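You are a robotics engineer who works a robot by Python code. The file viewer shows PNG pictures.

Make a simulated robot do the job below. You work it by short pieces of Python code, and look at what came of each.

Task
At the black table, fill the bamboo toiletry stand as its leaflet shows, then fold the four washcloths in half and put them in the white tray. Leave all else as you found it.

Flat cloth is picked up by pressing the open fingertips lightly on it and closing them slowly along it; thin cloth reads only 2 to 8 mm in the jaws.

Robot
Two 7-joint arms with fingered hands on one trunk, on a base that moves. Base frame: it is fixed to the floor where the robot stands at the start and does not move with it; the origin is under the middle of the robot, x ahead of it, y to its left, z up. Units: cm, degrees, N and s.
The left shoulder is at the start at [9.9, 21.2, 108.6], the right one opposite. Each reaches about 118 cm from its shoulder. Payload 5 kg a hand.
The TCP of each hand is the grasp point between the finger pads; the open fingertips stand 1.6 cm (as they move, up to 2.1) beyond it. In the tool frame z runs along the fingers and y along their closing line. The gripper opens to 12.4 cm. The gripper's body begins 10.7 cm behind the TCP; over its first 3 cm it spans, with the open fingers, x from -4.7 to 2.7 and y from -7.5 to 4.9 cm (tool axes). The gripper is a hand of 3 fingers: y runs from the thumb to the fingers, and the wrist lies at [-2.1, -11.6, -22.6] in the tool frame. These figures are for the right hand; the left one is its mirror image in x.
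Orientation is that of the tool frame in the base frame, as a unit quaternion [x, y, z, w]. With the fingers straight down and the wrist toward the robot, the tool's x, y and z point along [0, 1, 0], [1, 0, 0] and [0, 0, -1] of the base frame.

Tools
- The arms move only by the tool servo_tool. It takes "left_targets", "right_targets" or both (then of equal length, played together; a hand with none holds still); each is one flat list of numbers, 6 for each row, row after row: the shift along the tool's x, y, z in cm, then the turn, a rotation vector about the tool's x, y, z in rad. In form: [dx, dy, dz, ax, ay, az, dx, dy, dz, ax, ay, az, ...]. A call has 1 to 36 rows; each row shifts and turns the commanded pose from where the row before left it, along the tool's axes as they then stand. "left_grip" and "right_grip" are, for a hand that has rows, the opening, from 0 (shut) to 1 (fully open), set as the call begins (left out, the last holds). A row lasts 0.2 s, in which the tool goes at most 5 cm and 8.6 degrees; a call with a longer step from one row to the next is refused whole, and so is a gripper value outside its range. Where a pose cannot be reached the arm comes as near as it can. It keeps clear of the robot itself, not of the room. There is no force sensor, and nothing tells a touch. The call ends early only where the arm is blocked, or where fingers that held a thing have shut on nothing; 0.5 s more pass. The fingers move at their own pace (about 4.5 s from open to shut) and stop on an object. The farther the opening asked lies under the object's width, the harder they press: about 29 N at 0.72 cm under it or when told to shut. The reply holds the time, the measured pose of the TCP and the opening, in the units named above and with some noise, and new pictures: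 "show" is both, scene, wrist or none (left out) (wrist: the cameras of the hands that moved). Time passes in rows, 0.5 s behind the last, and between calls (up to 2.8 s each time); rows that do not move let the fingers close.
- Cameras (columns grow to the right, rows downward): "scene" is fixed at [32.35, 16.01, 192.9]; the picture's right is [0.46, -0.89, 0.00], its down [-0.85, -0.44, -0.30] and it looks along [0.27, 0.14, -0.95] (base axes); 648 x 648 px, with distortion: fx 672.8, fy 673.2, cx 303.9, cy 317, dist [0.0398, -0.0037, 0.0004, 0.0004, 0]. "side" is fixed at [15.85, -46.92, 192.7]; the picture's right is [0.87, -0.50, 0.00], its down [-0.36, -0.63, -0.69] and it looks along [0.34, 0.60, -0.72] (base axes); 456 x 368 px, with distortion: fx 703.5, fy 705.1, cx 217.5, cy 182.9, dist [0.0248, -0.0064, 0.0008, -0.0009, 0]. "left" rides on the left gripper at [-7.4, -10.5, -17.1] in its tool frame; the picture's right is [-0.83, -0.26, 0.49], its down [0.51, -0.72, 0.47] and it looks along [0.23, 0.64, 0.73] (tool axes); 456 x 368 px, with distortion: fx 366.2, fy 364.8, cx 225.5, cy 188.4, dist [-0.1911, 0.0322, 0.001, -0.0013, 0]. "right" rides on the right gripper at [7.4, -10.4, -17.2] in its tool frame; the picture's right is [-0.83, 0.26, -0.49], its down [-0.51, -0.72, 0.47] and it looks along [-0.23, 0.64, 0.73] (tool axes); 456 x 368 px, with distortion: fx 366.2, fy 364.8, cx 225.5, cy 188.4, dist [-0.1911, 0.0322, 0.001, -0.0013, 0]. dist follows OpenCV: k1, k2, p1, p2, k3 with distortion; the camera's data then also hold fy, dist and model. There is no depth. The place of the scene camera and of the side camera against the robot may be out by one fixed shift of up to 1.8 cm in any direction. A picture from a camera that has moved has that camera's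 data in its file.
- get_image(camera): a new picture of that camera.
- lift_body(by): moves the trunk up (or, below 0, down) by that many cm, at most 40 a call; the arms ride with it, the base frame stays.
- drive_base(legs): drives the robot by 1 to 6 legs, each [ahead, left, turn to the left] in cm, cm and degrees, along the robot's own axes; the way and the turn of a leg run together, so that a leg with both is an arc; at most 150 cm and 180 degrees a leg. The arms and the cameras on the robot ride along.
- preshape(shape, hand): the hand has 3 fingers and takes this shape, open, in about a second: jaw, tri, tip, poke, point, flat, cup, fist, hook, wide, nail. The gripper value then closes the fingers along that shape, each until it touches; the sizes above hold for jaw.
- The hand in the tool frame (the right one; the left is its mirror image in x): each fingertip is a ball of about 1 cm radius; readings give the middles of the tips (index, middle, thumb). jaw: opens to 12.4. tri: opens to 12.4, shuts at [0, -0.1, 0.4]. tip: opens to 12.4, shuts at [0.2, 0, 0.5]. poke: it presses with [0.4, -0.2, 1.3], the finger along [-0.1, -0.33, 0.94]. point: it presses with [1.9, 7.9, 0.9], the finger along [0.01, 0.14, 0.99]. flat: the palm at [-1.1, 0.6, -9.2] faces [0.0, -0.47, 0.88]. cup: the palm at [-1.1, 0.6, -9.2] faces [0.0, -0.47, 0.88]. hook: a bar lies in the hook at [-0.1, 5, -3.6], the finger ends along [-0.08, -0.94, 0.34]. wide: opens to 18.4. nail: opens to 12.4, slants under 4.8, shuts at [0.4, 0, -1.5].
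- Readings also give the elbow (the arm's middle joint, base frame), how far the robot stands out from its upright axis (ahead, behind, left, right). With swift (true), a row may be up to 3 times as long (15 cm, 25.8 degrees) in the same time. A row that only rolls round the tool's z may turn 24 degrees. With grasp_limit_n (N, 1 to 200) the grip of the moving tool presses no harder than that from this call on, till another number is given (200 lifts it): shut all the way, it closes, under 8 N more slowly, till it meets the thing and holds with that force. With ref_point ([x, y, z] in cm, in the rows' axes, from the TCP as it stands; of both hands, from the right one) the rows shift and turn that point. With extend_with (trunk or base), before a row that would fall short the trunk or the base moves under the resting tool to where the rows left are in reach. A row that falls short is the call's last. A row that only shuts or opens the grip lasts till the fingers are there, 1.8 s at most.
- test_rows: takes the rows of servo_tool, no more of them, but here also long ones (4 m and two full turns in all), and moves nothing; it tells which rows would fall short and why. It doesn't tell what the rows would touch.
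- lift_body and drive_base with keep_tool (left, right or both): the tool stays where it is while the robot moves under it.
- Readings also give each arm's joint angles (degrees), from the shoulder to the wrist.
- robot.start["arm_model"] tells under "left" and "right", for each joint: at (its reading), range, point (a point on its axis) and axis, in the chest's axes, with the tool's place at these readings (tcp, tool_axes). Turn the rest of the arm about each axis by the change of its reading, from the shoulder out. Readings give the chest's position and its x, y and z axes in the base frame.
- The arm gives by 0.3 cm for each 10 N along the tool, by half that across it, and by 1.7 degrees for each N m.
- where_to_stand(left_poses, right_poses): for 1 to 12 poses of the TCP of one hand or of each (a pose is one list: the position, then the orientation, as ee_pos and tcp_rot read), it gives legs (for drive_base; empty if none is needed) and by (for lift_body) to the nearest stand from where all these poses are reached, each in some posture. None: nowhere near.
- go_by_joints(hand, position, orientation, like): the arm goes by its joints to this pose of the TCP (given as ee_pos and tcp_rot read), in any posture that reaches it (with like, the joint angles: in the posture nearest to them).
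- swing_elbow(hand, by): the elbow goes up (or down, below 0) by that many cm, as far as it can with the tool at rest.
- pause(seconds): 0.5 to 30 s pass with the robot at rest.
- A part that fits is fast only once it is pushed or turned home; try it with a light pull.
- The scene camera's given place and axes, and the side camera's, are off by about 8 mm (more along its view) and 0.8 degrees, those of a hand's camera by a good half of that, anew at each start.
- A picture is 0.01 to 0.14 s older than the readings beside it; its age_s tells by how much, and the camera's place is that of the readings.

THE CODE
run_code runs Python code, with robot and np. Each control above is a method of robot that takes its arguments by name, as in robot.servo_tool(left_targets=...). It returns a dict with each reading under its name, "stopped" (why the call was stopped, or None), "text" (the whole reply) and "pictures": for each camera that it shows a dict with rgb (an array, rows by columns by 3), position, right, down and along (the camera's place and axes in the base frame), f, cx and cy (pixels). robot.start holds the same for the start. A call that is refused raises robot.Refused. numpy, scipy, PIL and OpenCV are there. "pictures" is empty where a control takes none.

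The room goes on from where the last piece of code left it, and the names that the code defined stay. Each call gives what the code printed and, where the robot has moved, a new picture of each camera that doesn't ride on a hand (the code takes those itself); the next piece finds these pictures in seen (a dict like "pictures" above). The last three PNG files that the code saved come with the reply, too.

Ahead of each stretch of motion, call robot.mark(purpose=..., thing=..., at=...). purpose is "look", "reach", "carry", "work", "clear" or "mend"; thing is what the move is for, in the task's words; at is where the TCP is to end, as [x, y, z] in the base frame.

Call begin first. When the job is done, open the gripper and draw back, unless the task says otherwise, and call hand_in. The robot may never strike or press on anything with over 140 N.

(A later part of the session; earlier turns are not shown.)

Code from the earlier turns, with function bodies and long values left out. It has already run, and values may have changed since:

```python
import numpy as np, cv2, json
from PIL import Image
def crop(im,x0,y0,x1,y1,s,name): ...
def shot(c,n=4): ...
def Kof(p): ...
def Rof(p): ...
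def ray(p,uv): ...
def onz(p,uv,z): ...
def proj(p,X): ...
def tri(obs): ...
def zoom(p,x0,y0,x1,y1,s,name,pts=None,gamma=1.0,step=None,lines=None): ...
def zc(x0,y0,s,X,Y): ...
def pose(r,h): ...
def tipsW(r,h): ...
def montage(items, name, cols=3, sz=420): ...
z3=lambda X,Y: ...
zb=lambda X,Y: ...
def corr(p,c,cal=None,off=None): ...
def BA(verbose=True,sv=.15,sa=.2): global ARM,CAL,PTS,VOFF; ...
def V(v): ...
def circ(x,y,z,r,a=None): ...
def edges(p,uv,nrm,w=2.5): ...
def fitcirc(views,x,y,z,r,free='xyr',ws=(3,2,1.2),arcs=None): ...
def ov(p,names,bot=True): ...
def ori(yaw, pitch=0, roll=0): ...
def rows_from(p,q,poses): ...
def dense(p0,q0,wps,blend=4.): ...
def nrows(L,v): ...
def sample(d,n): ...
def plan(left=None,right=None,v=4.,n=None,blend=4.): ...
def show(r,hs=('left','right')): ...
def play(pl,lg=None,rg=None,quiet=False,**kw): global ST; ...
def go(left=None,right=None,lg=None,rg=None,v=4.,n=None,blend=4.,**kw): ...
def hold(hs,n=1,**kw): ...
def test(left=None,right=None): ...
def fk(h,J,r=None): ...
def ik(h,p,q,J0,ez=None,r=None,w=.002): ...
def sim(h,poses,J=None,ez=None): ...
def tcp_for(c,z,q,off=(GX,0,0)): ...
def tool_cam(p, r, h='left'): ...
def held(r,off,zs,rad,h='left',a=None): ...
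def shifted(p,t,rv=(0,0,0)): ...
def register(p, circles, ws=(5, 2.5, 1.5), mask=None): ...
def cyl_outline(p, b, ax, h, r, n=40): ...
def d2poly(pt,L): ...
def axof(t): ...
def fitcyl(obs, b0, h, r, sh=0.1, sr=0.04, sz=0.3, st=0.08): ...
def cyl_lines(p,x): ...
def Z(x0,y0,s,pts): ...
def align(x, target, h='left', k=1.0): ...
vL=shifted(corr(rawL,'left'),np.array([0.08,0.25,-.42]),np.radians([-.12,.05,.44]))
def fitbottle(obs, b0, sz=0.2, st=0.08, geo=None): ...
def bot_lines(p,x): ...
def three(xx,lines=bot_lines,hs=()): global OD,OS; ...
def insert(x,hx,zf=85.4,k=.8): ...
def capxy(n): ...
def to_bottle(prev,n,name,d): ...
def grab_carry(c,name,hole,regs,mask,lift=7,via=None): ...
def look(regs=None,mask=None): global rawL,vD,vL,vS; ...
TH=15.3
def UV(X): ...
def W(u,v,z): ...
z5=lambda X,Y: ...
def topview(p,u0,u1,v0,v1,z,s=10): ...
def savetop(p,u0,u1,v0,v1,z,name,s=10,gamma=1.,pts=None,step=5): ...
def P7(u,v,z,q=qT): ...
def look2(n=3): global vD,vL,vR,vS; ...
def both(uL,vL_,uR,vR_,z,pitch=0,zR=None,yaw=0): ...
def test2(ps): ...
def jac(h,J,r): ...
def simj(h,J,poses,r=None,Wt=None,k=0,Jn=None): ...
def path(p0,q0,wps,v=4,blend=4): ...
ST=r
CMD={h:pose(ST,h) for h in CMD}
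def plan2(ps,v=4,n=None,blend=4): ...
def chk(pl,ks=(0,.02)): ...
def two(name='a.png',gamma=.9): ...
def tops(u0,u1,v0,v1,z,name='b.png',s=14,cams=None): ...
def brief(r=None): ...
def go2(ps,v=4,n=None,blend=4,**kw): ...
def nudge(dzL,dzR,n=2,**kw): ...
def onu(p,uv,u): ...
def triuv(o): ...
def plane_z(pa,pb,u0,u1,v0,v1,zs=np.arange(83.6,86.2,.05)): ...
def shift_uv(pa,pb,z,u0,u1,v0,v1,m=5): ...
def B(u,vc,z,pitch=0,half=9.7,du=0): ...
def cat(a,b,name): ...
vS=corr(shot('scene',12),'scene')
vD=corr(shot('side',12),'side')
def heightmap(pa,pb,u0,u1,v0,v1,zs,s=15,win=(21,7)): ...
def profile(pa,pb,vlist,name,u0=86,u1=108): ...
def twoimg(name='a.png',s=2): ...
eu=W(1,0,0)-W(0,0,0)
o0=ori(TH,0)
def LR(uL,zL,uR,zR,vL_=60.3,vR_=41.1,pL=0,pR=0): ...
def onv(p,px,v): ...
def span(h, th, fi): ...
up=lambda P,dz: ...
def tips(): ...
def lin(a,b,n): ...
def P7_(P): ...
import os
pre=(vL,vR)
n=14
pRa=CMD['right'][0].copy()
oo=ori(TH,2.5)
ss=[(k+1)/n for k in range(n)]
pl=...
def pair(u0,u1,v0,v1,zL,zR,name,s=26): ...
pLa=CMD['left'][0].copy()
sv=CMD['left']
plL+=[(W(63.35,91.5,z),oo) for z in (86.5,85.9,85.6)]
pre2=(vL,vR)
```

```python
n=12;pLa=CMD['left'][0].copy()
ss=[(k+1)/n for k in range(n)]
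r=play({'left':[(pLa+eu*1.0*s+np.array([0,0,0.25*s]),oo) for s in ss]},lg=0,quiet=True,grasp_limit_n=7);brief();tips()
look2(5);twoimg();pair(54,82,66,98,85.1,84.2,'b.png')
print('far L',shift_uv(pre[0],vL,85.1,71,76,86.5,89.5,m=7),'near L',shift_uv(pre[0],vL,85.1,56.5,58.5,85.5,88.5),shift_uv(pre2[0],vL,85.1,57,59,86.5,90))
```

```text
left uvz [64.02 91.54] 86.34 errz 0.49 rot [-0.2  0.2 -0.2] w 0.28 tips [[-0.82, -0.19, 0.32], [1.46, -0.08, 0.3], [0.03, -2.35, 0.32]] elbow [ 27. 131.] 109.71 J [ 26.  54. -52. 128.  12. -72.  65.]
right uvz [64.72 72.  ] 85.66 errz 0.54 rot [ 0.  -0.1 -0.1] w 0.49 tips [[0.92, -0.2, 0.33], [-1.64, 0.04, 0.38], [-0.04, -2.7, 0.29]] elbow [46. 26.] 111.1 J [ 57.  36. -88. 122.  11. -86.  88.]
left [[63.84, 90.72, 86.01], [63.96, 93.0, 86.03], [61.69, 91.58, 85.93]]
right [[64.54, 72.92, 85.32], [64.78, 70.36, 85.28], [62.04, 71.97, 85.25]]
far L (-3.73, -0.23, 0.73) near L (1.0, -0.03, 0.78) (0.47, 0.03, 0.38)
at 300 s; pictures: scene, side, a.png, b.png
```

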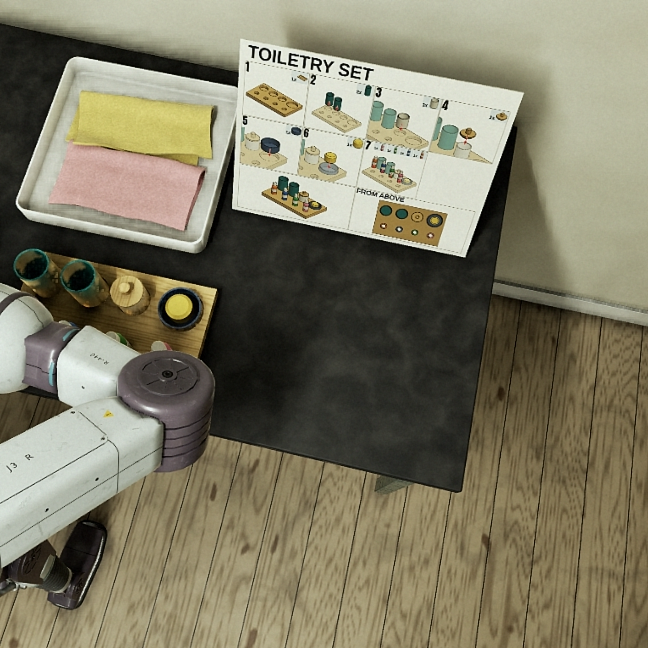

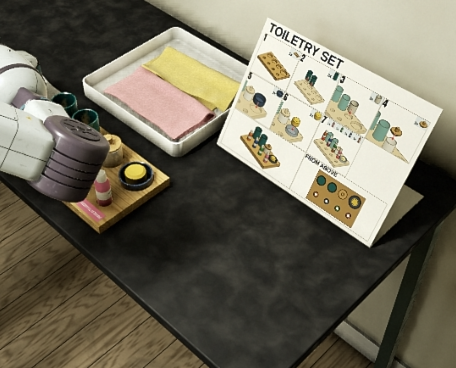

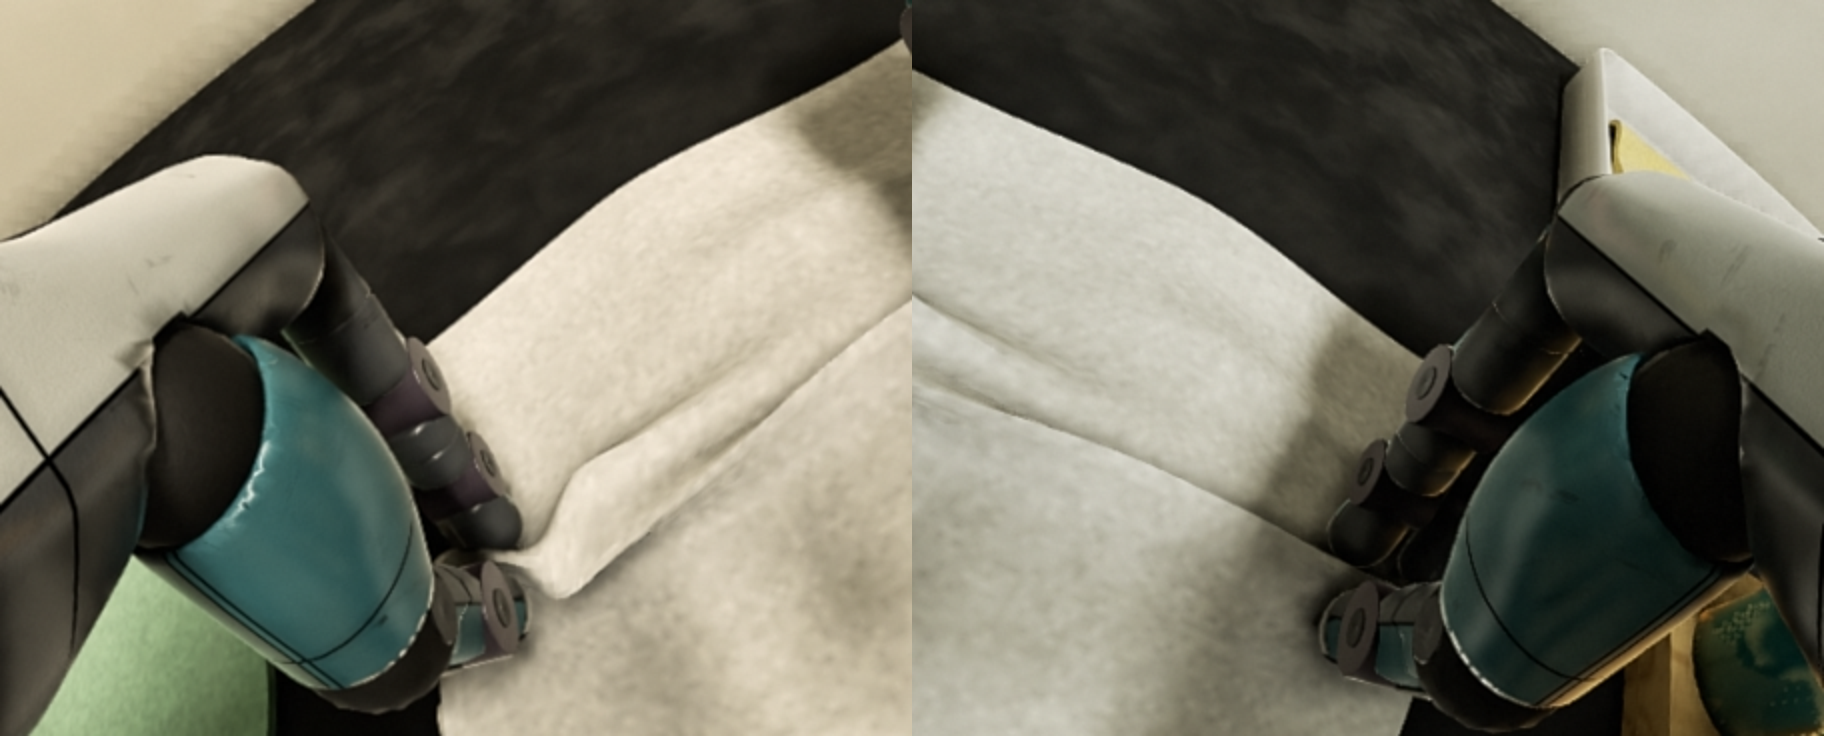

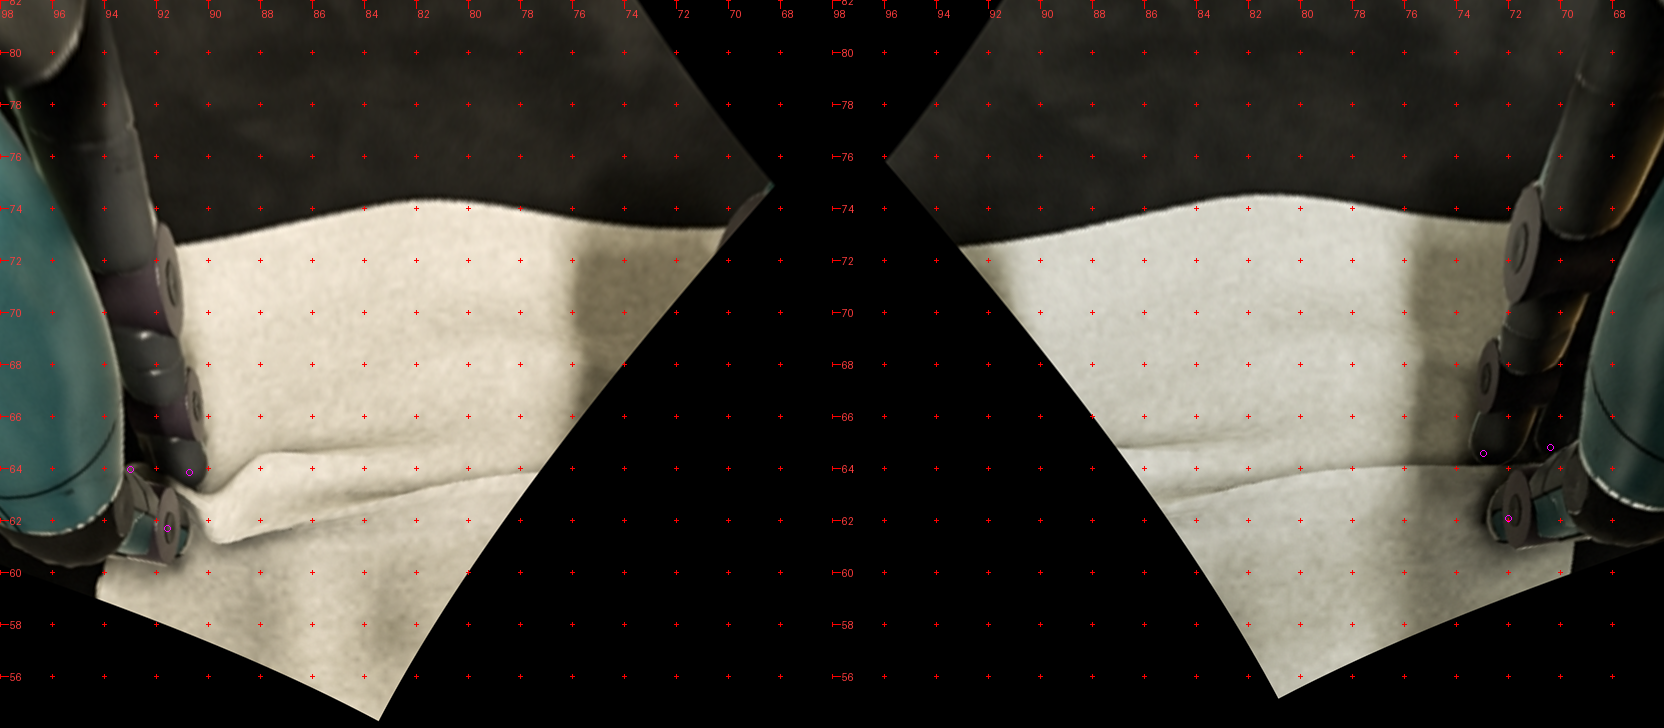

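```python
robot.mark(purpose='work',thing='white washcloth',at=list(W(65,81.8,100).round(1)))
pLa=CMD['left'][0].copy();pRa=CMD['right'][0].copy()
dz=[0,.15,.6,1.4,2.5,3.8,5,5.8]
r=play({'left':[(pLa+[0,0,d+.3*min(d,1)],oo) for d in dz],'right':[(pRa+[0,0,d+.3*min(d,1)],oo) for d in dz]},lg=0,rg=0,quiet=True,grasp_limit_n=13);brief();tips()
look2(4);twoimg()
```

```text
left uvz [64.13 91.5 ] 92.3 errz 0.35 rot [-0.2 -0.1 -0.2] w 0.07 tips [[-0.9, -0.14, 0.36], [1.57, -0.2, 0.28], [0.05, -2.08, 0.28]] elbow [ 28. 131.] 111.59 J [ 30.  56. -50. 133.  17. -78.  64.]
right uvz [64.88 71.89] 91.57 errz 0.35 rot [-0.  -0.4 -0.2] w 0.38 tips [[0.92, -0.2, 0.33], [-1.57, -0.08, 0.44], [0.11, -2.52, 0.3]] elbow [48. 26.] 113.58 J [ 61.  36. -86. 126.  16. -91.  87.]
left [[64.0, 90.6, 91.94], [63.95, 93.07, 92.0], [62.06, 91.56, 91.93]]
right [[64.7, 72.81, 91.23], [64.82, 70.32, 91.13], [62.38, 72.01, 91.15]]
at 302 s; pictures: scene, side, a.png
```

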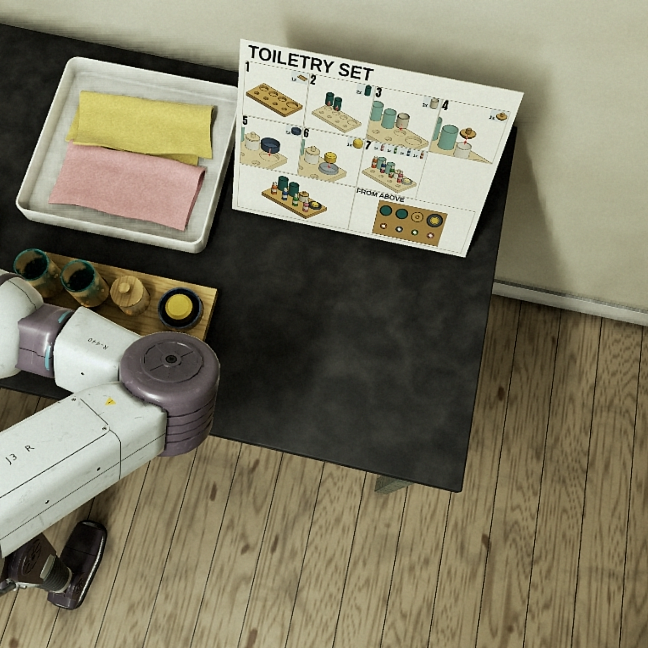

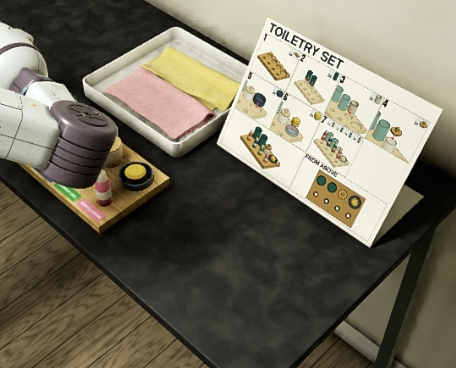

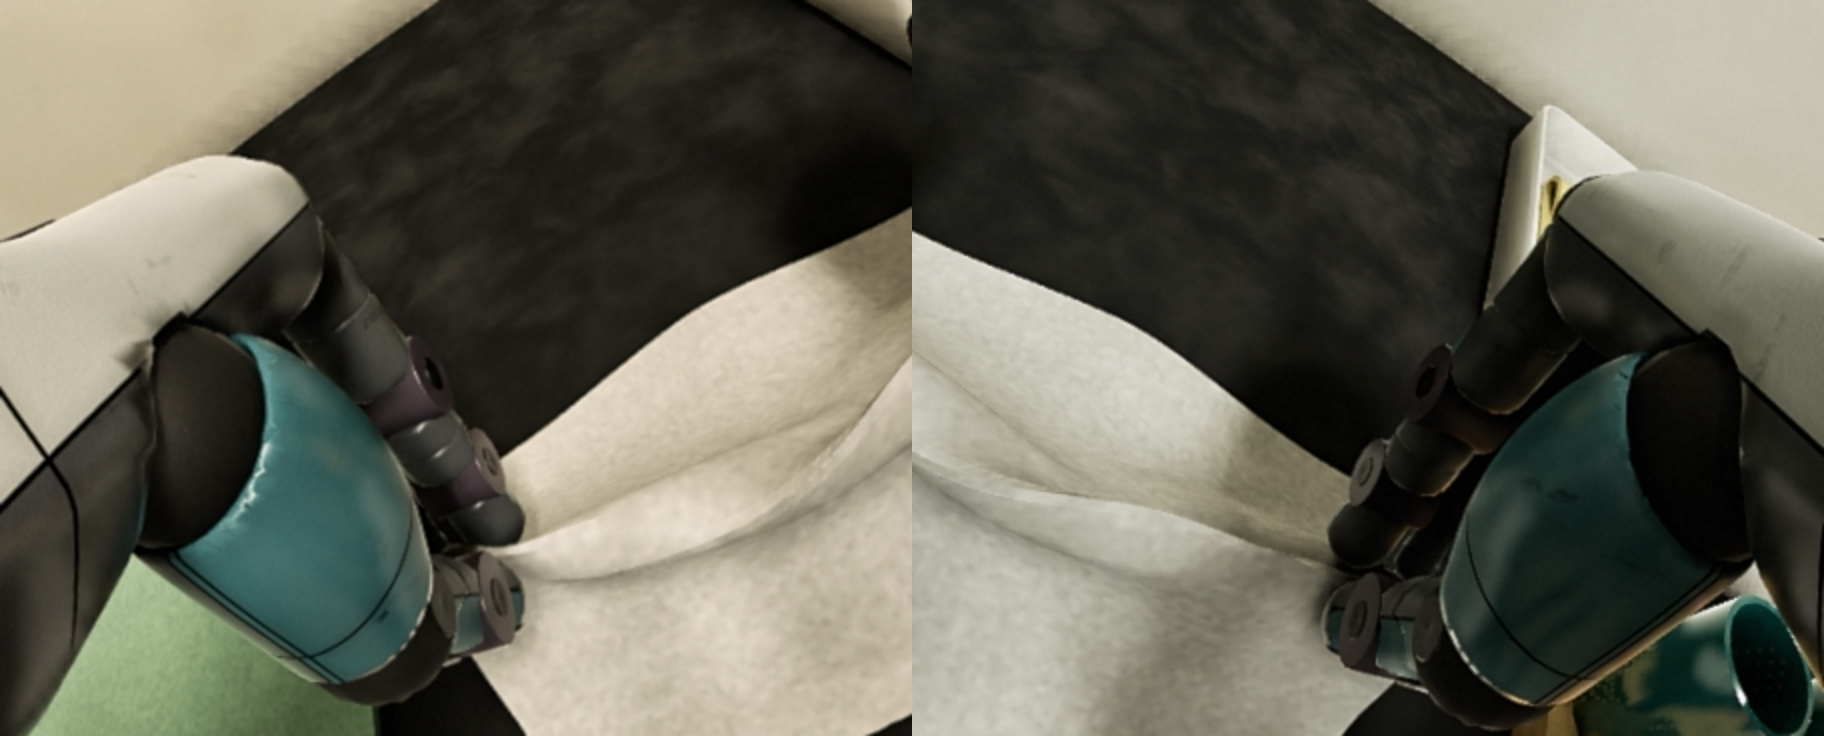

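```python
robot.mark(purpose='carry',thing='white washcloth',at=list(W(103,50.2,89).round(1)))
def Bw(u,vc,z,pitch=0,half=9.8): return (W(u,vc+half,z),ori(TH,pitch)),(W(u+.4,vc-half,z-.85),ori(TH,pitch))
way=[Bw(65,81.7,100,2),Bw(74,80.5,103.8,1),Bw(84,68,104),Bw(83.5,50.3,103)]
pl=plan2(way,v=3.2,blend=5);ok=chk(pl,ks=(0,.02))
if ok:
    r=play(pl,quiet=True);brief();tips()
    look2(4);twoimg()
    zoom(vD,100,20,240,150,7,'c.png');zoom(vS,0,60,200,260,5,'b.png')
```

```text
19 every row is in reach
left 
left 0 end J [ 61.  12. -59.  98.  20. -96.  60.] err 0.0 end elbow [ 54. 100.] 111.0 lowest [ 53. 105.] 111.0
left 0.02 end J [ 57.   9. -54.  98.  15. -98.  55.] err 0.0 end elbow [53. 98.] 108.0 lowest [53. 98.] 108.0
right 0 end J [ 70.  62. -71. 108.  48. -63.  51.] err 0.0 end elbow [38. 10.] 127.0 lowest [48. 26.] 114.0
right 0.02 end J [ 56.  59. -53. 108.  45. -69.  45.] err 0.0 end elbow [37. 12.] 121.0 lowest [48. 26.] 113.0
left uvz [83.24 60.14] 103.38 errz 0.38 rot [ 0.2 -0.3 -0. ] w 0.07 tips [[-0.9, -0.14, 0.36], [1.57, -0.2, 0.28], [0.05, -2.08, 0.28]] elbow [ 54. 100.] 110.79 J [ 61.  12. -60.  98.  20. -96.  60.]
right uvz [83.89 40.45] 102.68 errz 0.53 rot [-0.3 -0.4 -0.1] w 0.38 tips [[0.92, -0.2, 0.33], [-1.57, -0.08, 0.44], [0.11, -2.52, 0.3]] elbow [38. 10.] 126.8 J [ 69.  62. -70. 108.  48. -64.  51.]
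left [[83.1, 59.24, 103.02], [83.04, 61.71, 103.1], [81.16, 60.19, 103.09]]
right [[83.69, 41.37, 102.34], [83.81, 38.88, 102.25], [81.37, 40.56, 102.37]]
at 307 s; pictures: scene, side, a.png, c.png, b.png
```

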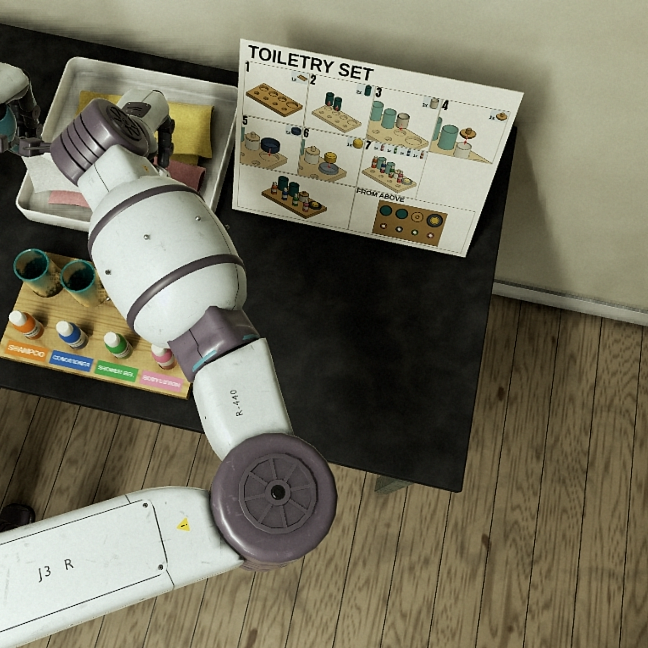

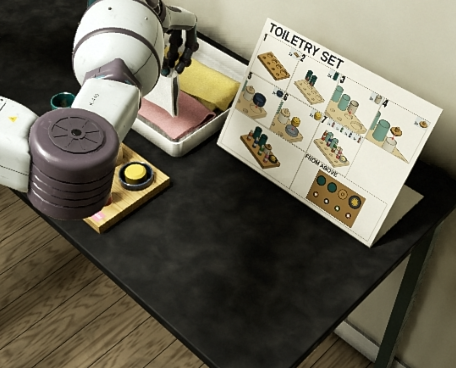

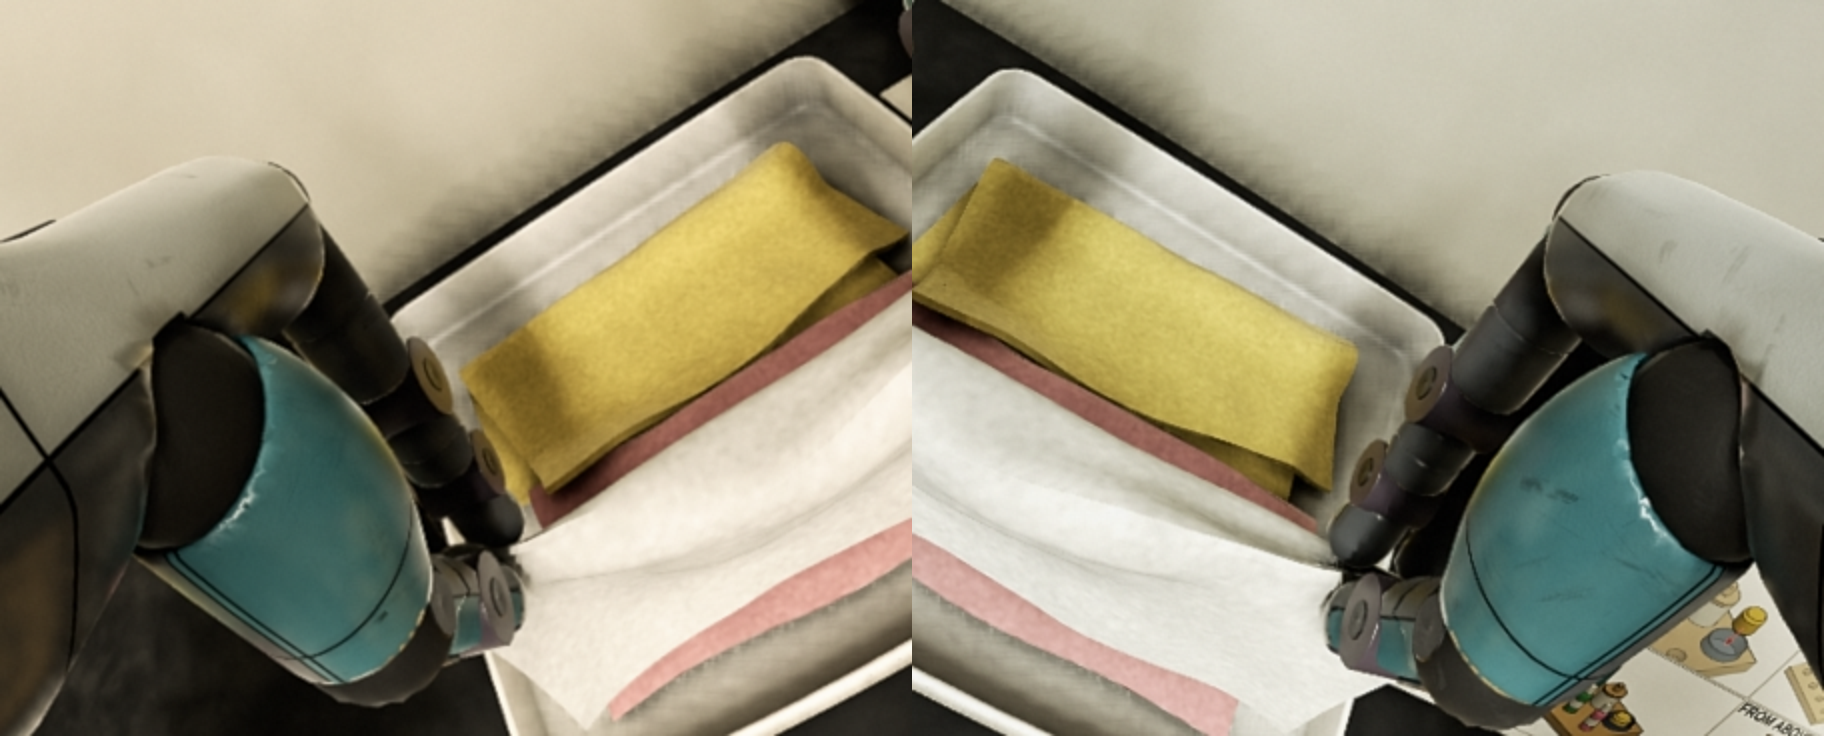

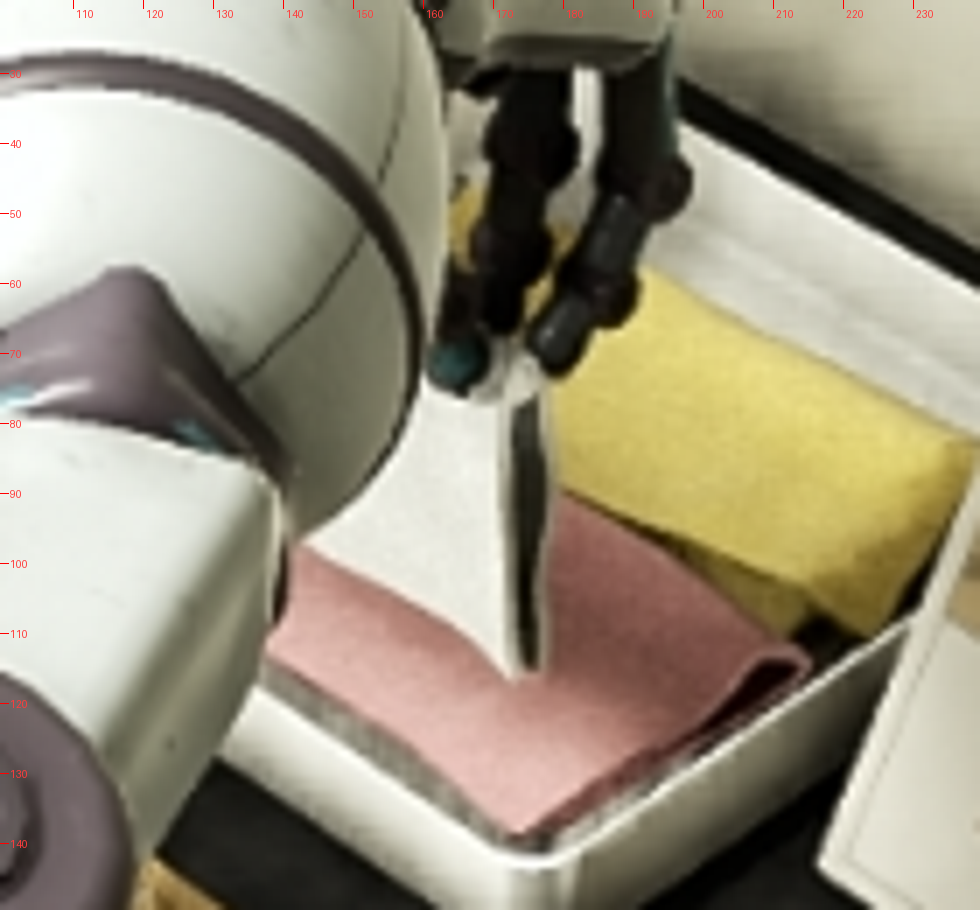

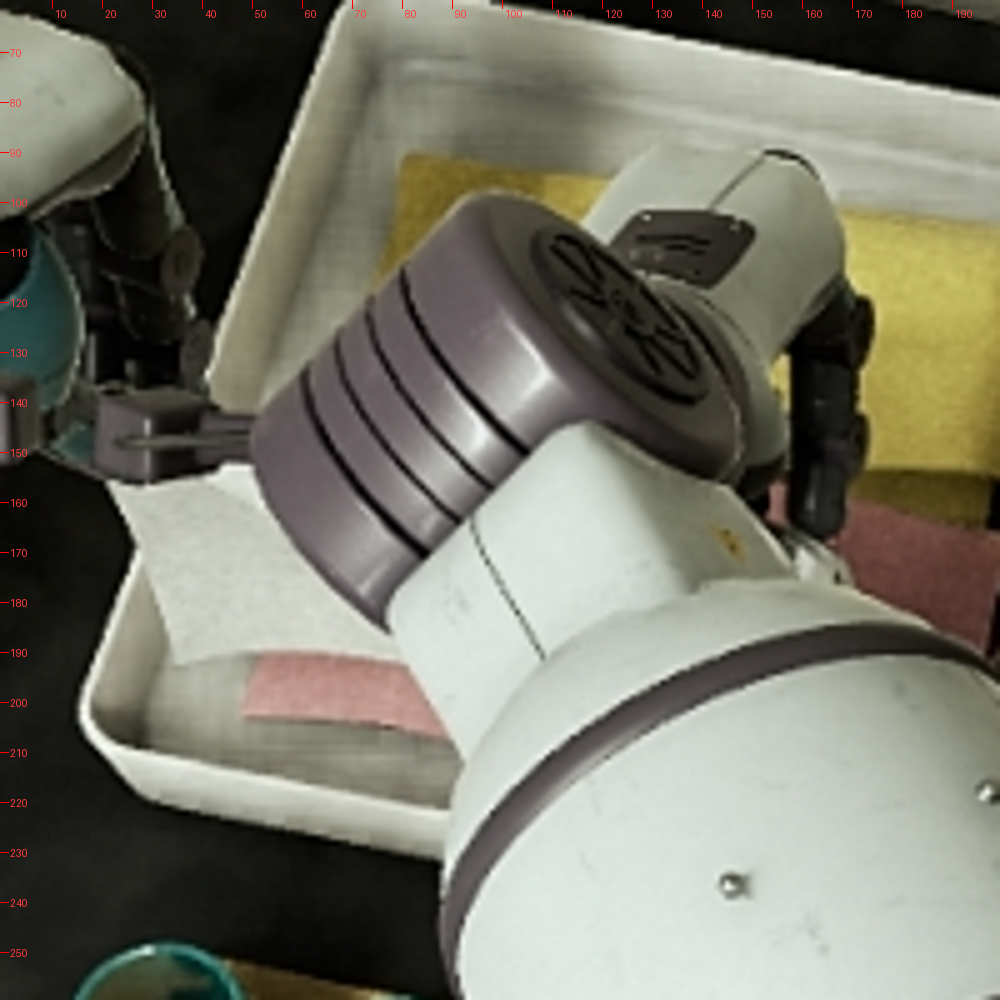

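```python
X=triuv([(vL,(294,365)),(vS,(34.2,192))]);print(tipsW(ST,'left').mean(0)[2]-X[2])
X=triuv([(vR,(196,364.5)),(vD,(172.5,116.8))]);print(tipsW(ST,'right').mean(0)[2]-X[2])
```

```text
[79.1 62.2] 91.5 [array([ 0.4, -1.1]), array([-0.5,  0.3])]
11.543479240331052
[80.2 37.2] 92.8 [array([-2.,  2.]), array([ 0.8, -0.5])]
9.539830112425705
at 307 s; pictures: none, as the robot has not moved
```

```python
fwd=[LR(87,99.5,87.3,97.9,60.4,40.8),LR(90,97.3,90.3,95.7,60.5,40.9),LR(93.5,95.4,93.6,93.9,60.5,40.9),LR(97,93.5,97,92.1,60.5,40.9),LR(100.5,91.4,100.4,90.2,60.5,40.9),LR(104,89.4,103.7,88.4,60.5,40.9)]
pl=plan2(fwd,v=1.7,blend=2);ok=chk(pl,ks=(.02,))
if ok:
    r=play(pl,quiet=True);brief();tips()
    look2(4);twoimg()
    zoom(vD,150,45,260,150,9,'c.png');tops(76,110,31,69,87,'b.png',s=20,cams=(vS,vR))
```

```text
18 every row is in reach
left 
left 0.02 end J [ 64.  -4. -50.  46.  14. -62.  42.] err 0.0 end elbow [56. 87.] 113.0 lowest [54. 97.] 109.0
right 0.02 end J [ 63.  35. -58.  62.  45. -51.  27.] err 0.0 end elbow [50. 26.] 116.0 lowest [50. 26.] 116.0
left uvz [103.97  60.38] 89.57 errz 0.54 rot [ 0.2 -0.3 -0. ] w 0.07 tips [[-0.9, -0.14, 0.36], [1.57, -0.2, 0.28], [0.05, -2.08, 0.28]] elbow [57. 89.] 115.0 J [ 67.  -1. -60.  48.  21. -62.  48.]
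right uvz [103.75  40.74] 88.49 errz 0.67 rot [-0.3 -0.5 -0.1] w 0.38 tips [[0.92, -0.2, 0.33], [-1.57, -0.08, 0.44], [0.11, -2.52, 0.3]] elbow [51. 25.] 120.3 J [ 70.  38. -74.  63.  51. -46.  33.]
left [[103.83, 59.48, 89.21], [103.77, 61.95, 89.29], [101.89, 60.43, 89.28]]
right [[103.55, 41.66, 88.15], [103.67, 39.17, 88.06], [101.23, 40.85, 88.17]]
at 311 s; pictures: scene, side, a.png, c.png, b.png
```

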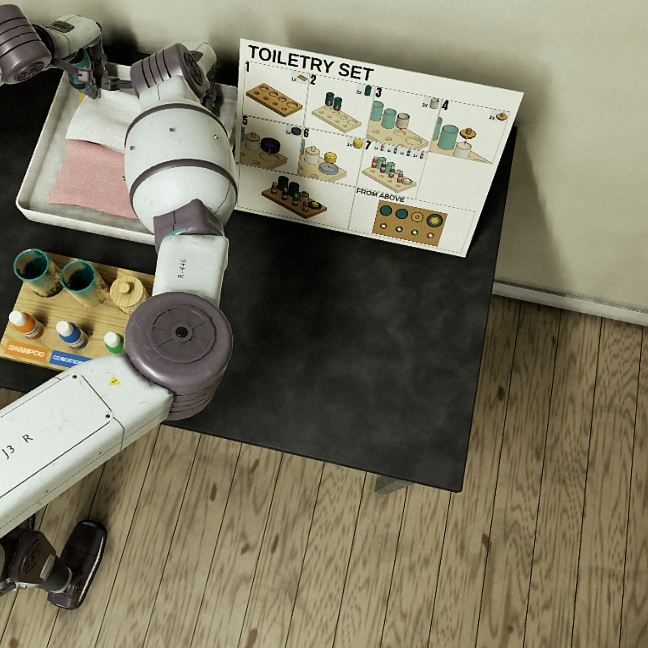

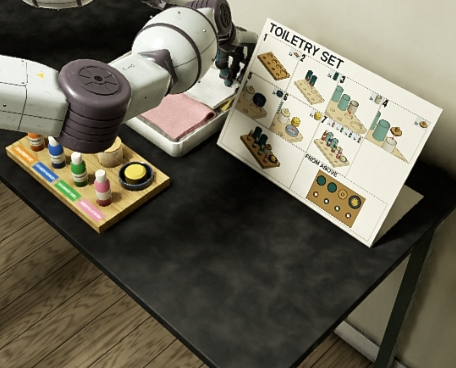

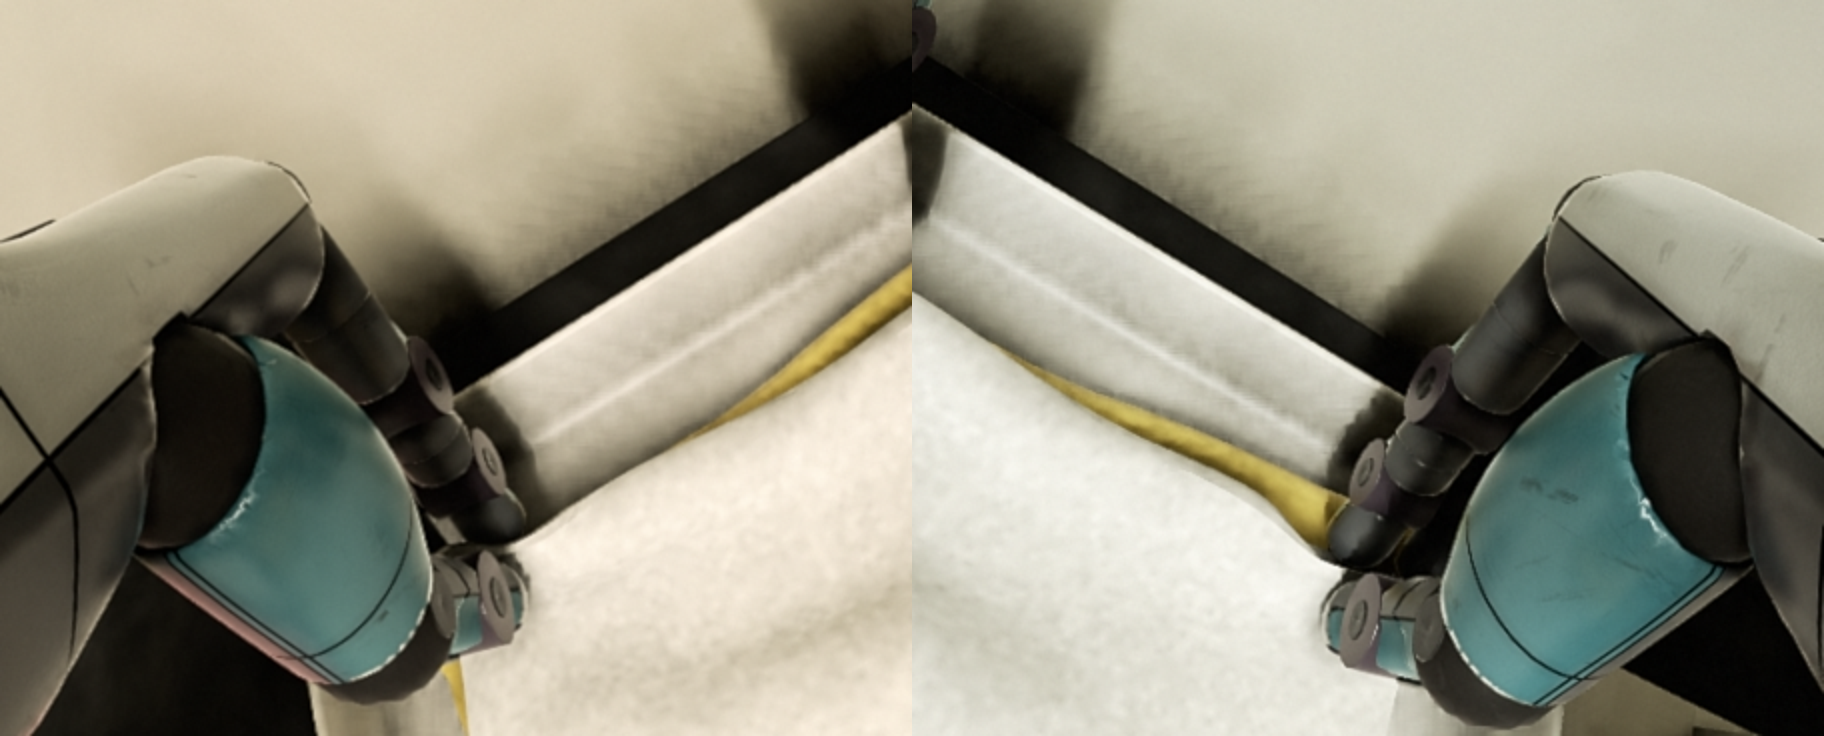

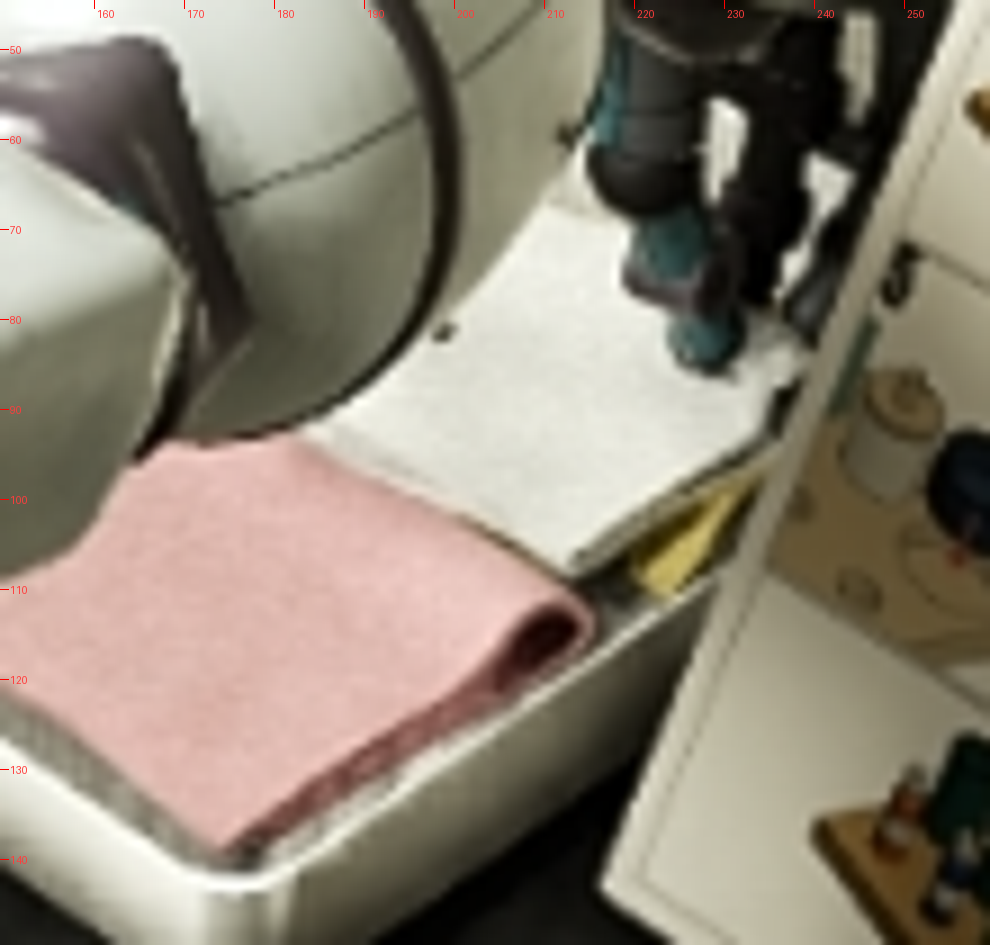

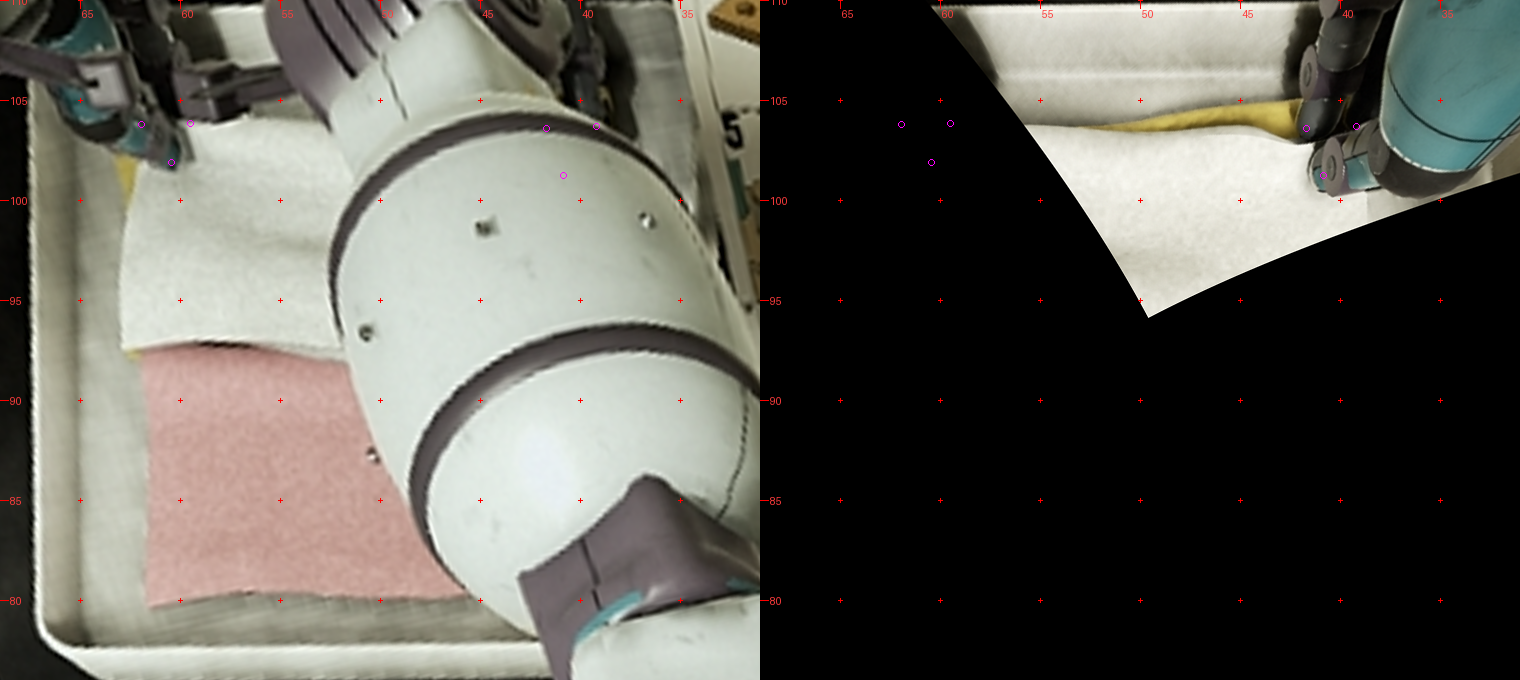

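```python
robot.mark(purpose='clear',thing='white washcloth',at=list(W(101,50.5,96).round(1)))
pLa=CMD['left'][0].copy();pRa=CMD['right'][0].copy()
path_=[(0,0),(0,0),(0,.3),(-.1,1.0),(-.2,2.0),(-.4,3.3),(-.9,4.8),(-1.7,6.0),(-2.5,6.8),(-3,7.1)]
r=play({'left':[(pLa+eu*a+[0,0,b],o0) for a,b in path_],'right':[(pRa+eu*a+[0,0,b],o0) for a,b in path_]},lg=6,rg=6,quiet=True);brief()
look2(4);twoimg()
zoom(vD,150,45,260,150,9,'c.png');tops(76,110,31,69,87,'b.png',s=20,cams=(vS,vR))
```

```text
left uvz [101.   60.4] 96.63 errz 0.5 rot [-0.1 -0.1 -0.1] w 5.98 tips [[-0.92, 4.0, 0.46], [1.51, 3.98, 0.5], [-0.01, -4.1, 0.42]] elbow [57. 93.] 115.01 J [ 67.   3. -58.  62.  22. -73.  49.]
right uvz [100.68  40.78] 95.51 errz 0.59 rot [-0.3 -0.5 -0.1] w 5.98 tips [[0.88, 3.86, 0.5], [-1.44, 3.99, 0.5], [-0.03, -4.09, 0.41]] elbow [49. 20.] 123.09 J [ 73.  44. -73.  75.  51. -53.  38.]
at 314 s; pictures: scene, side, a.png, c.png, b.png
```

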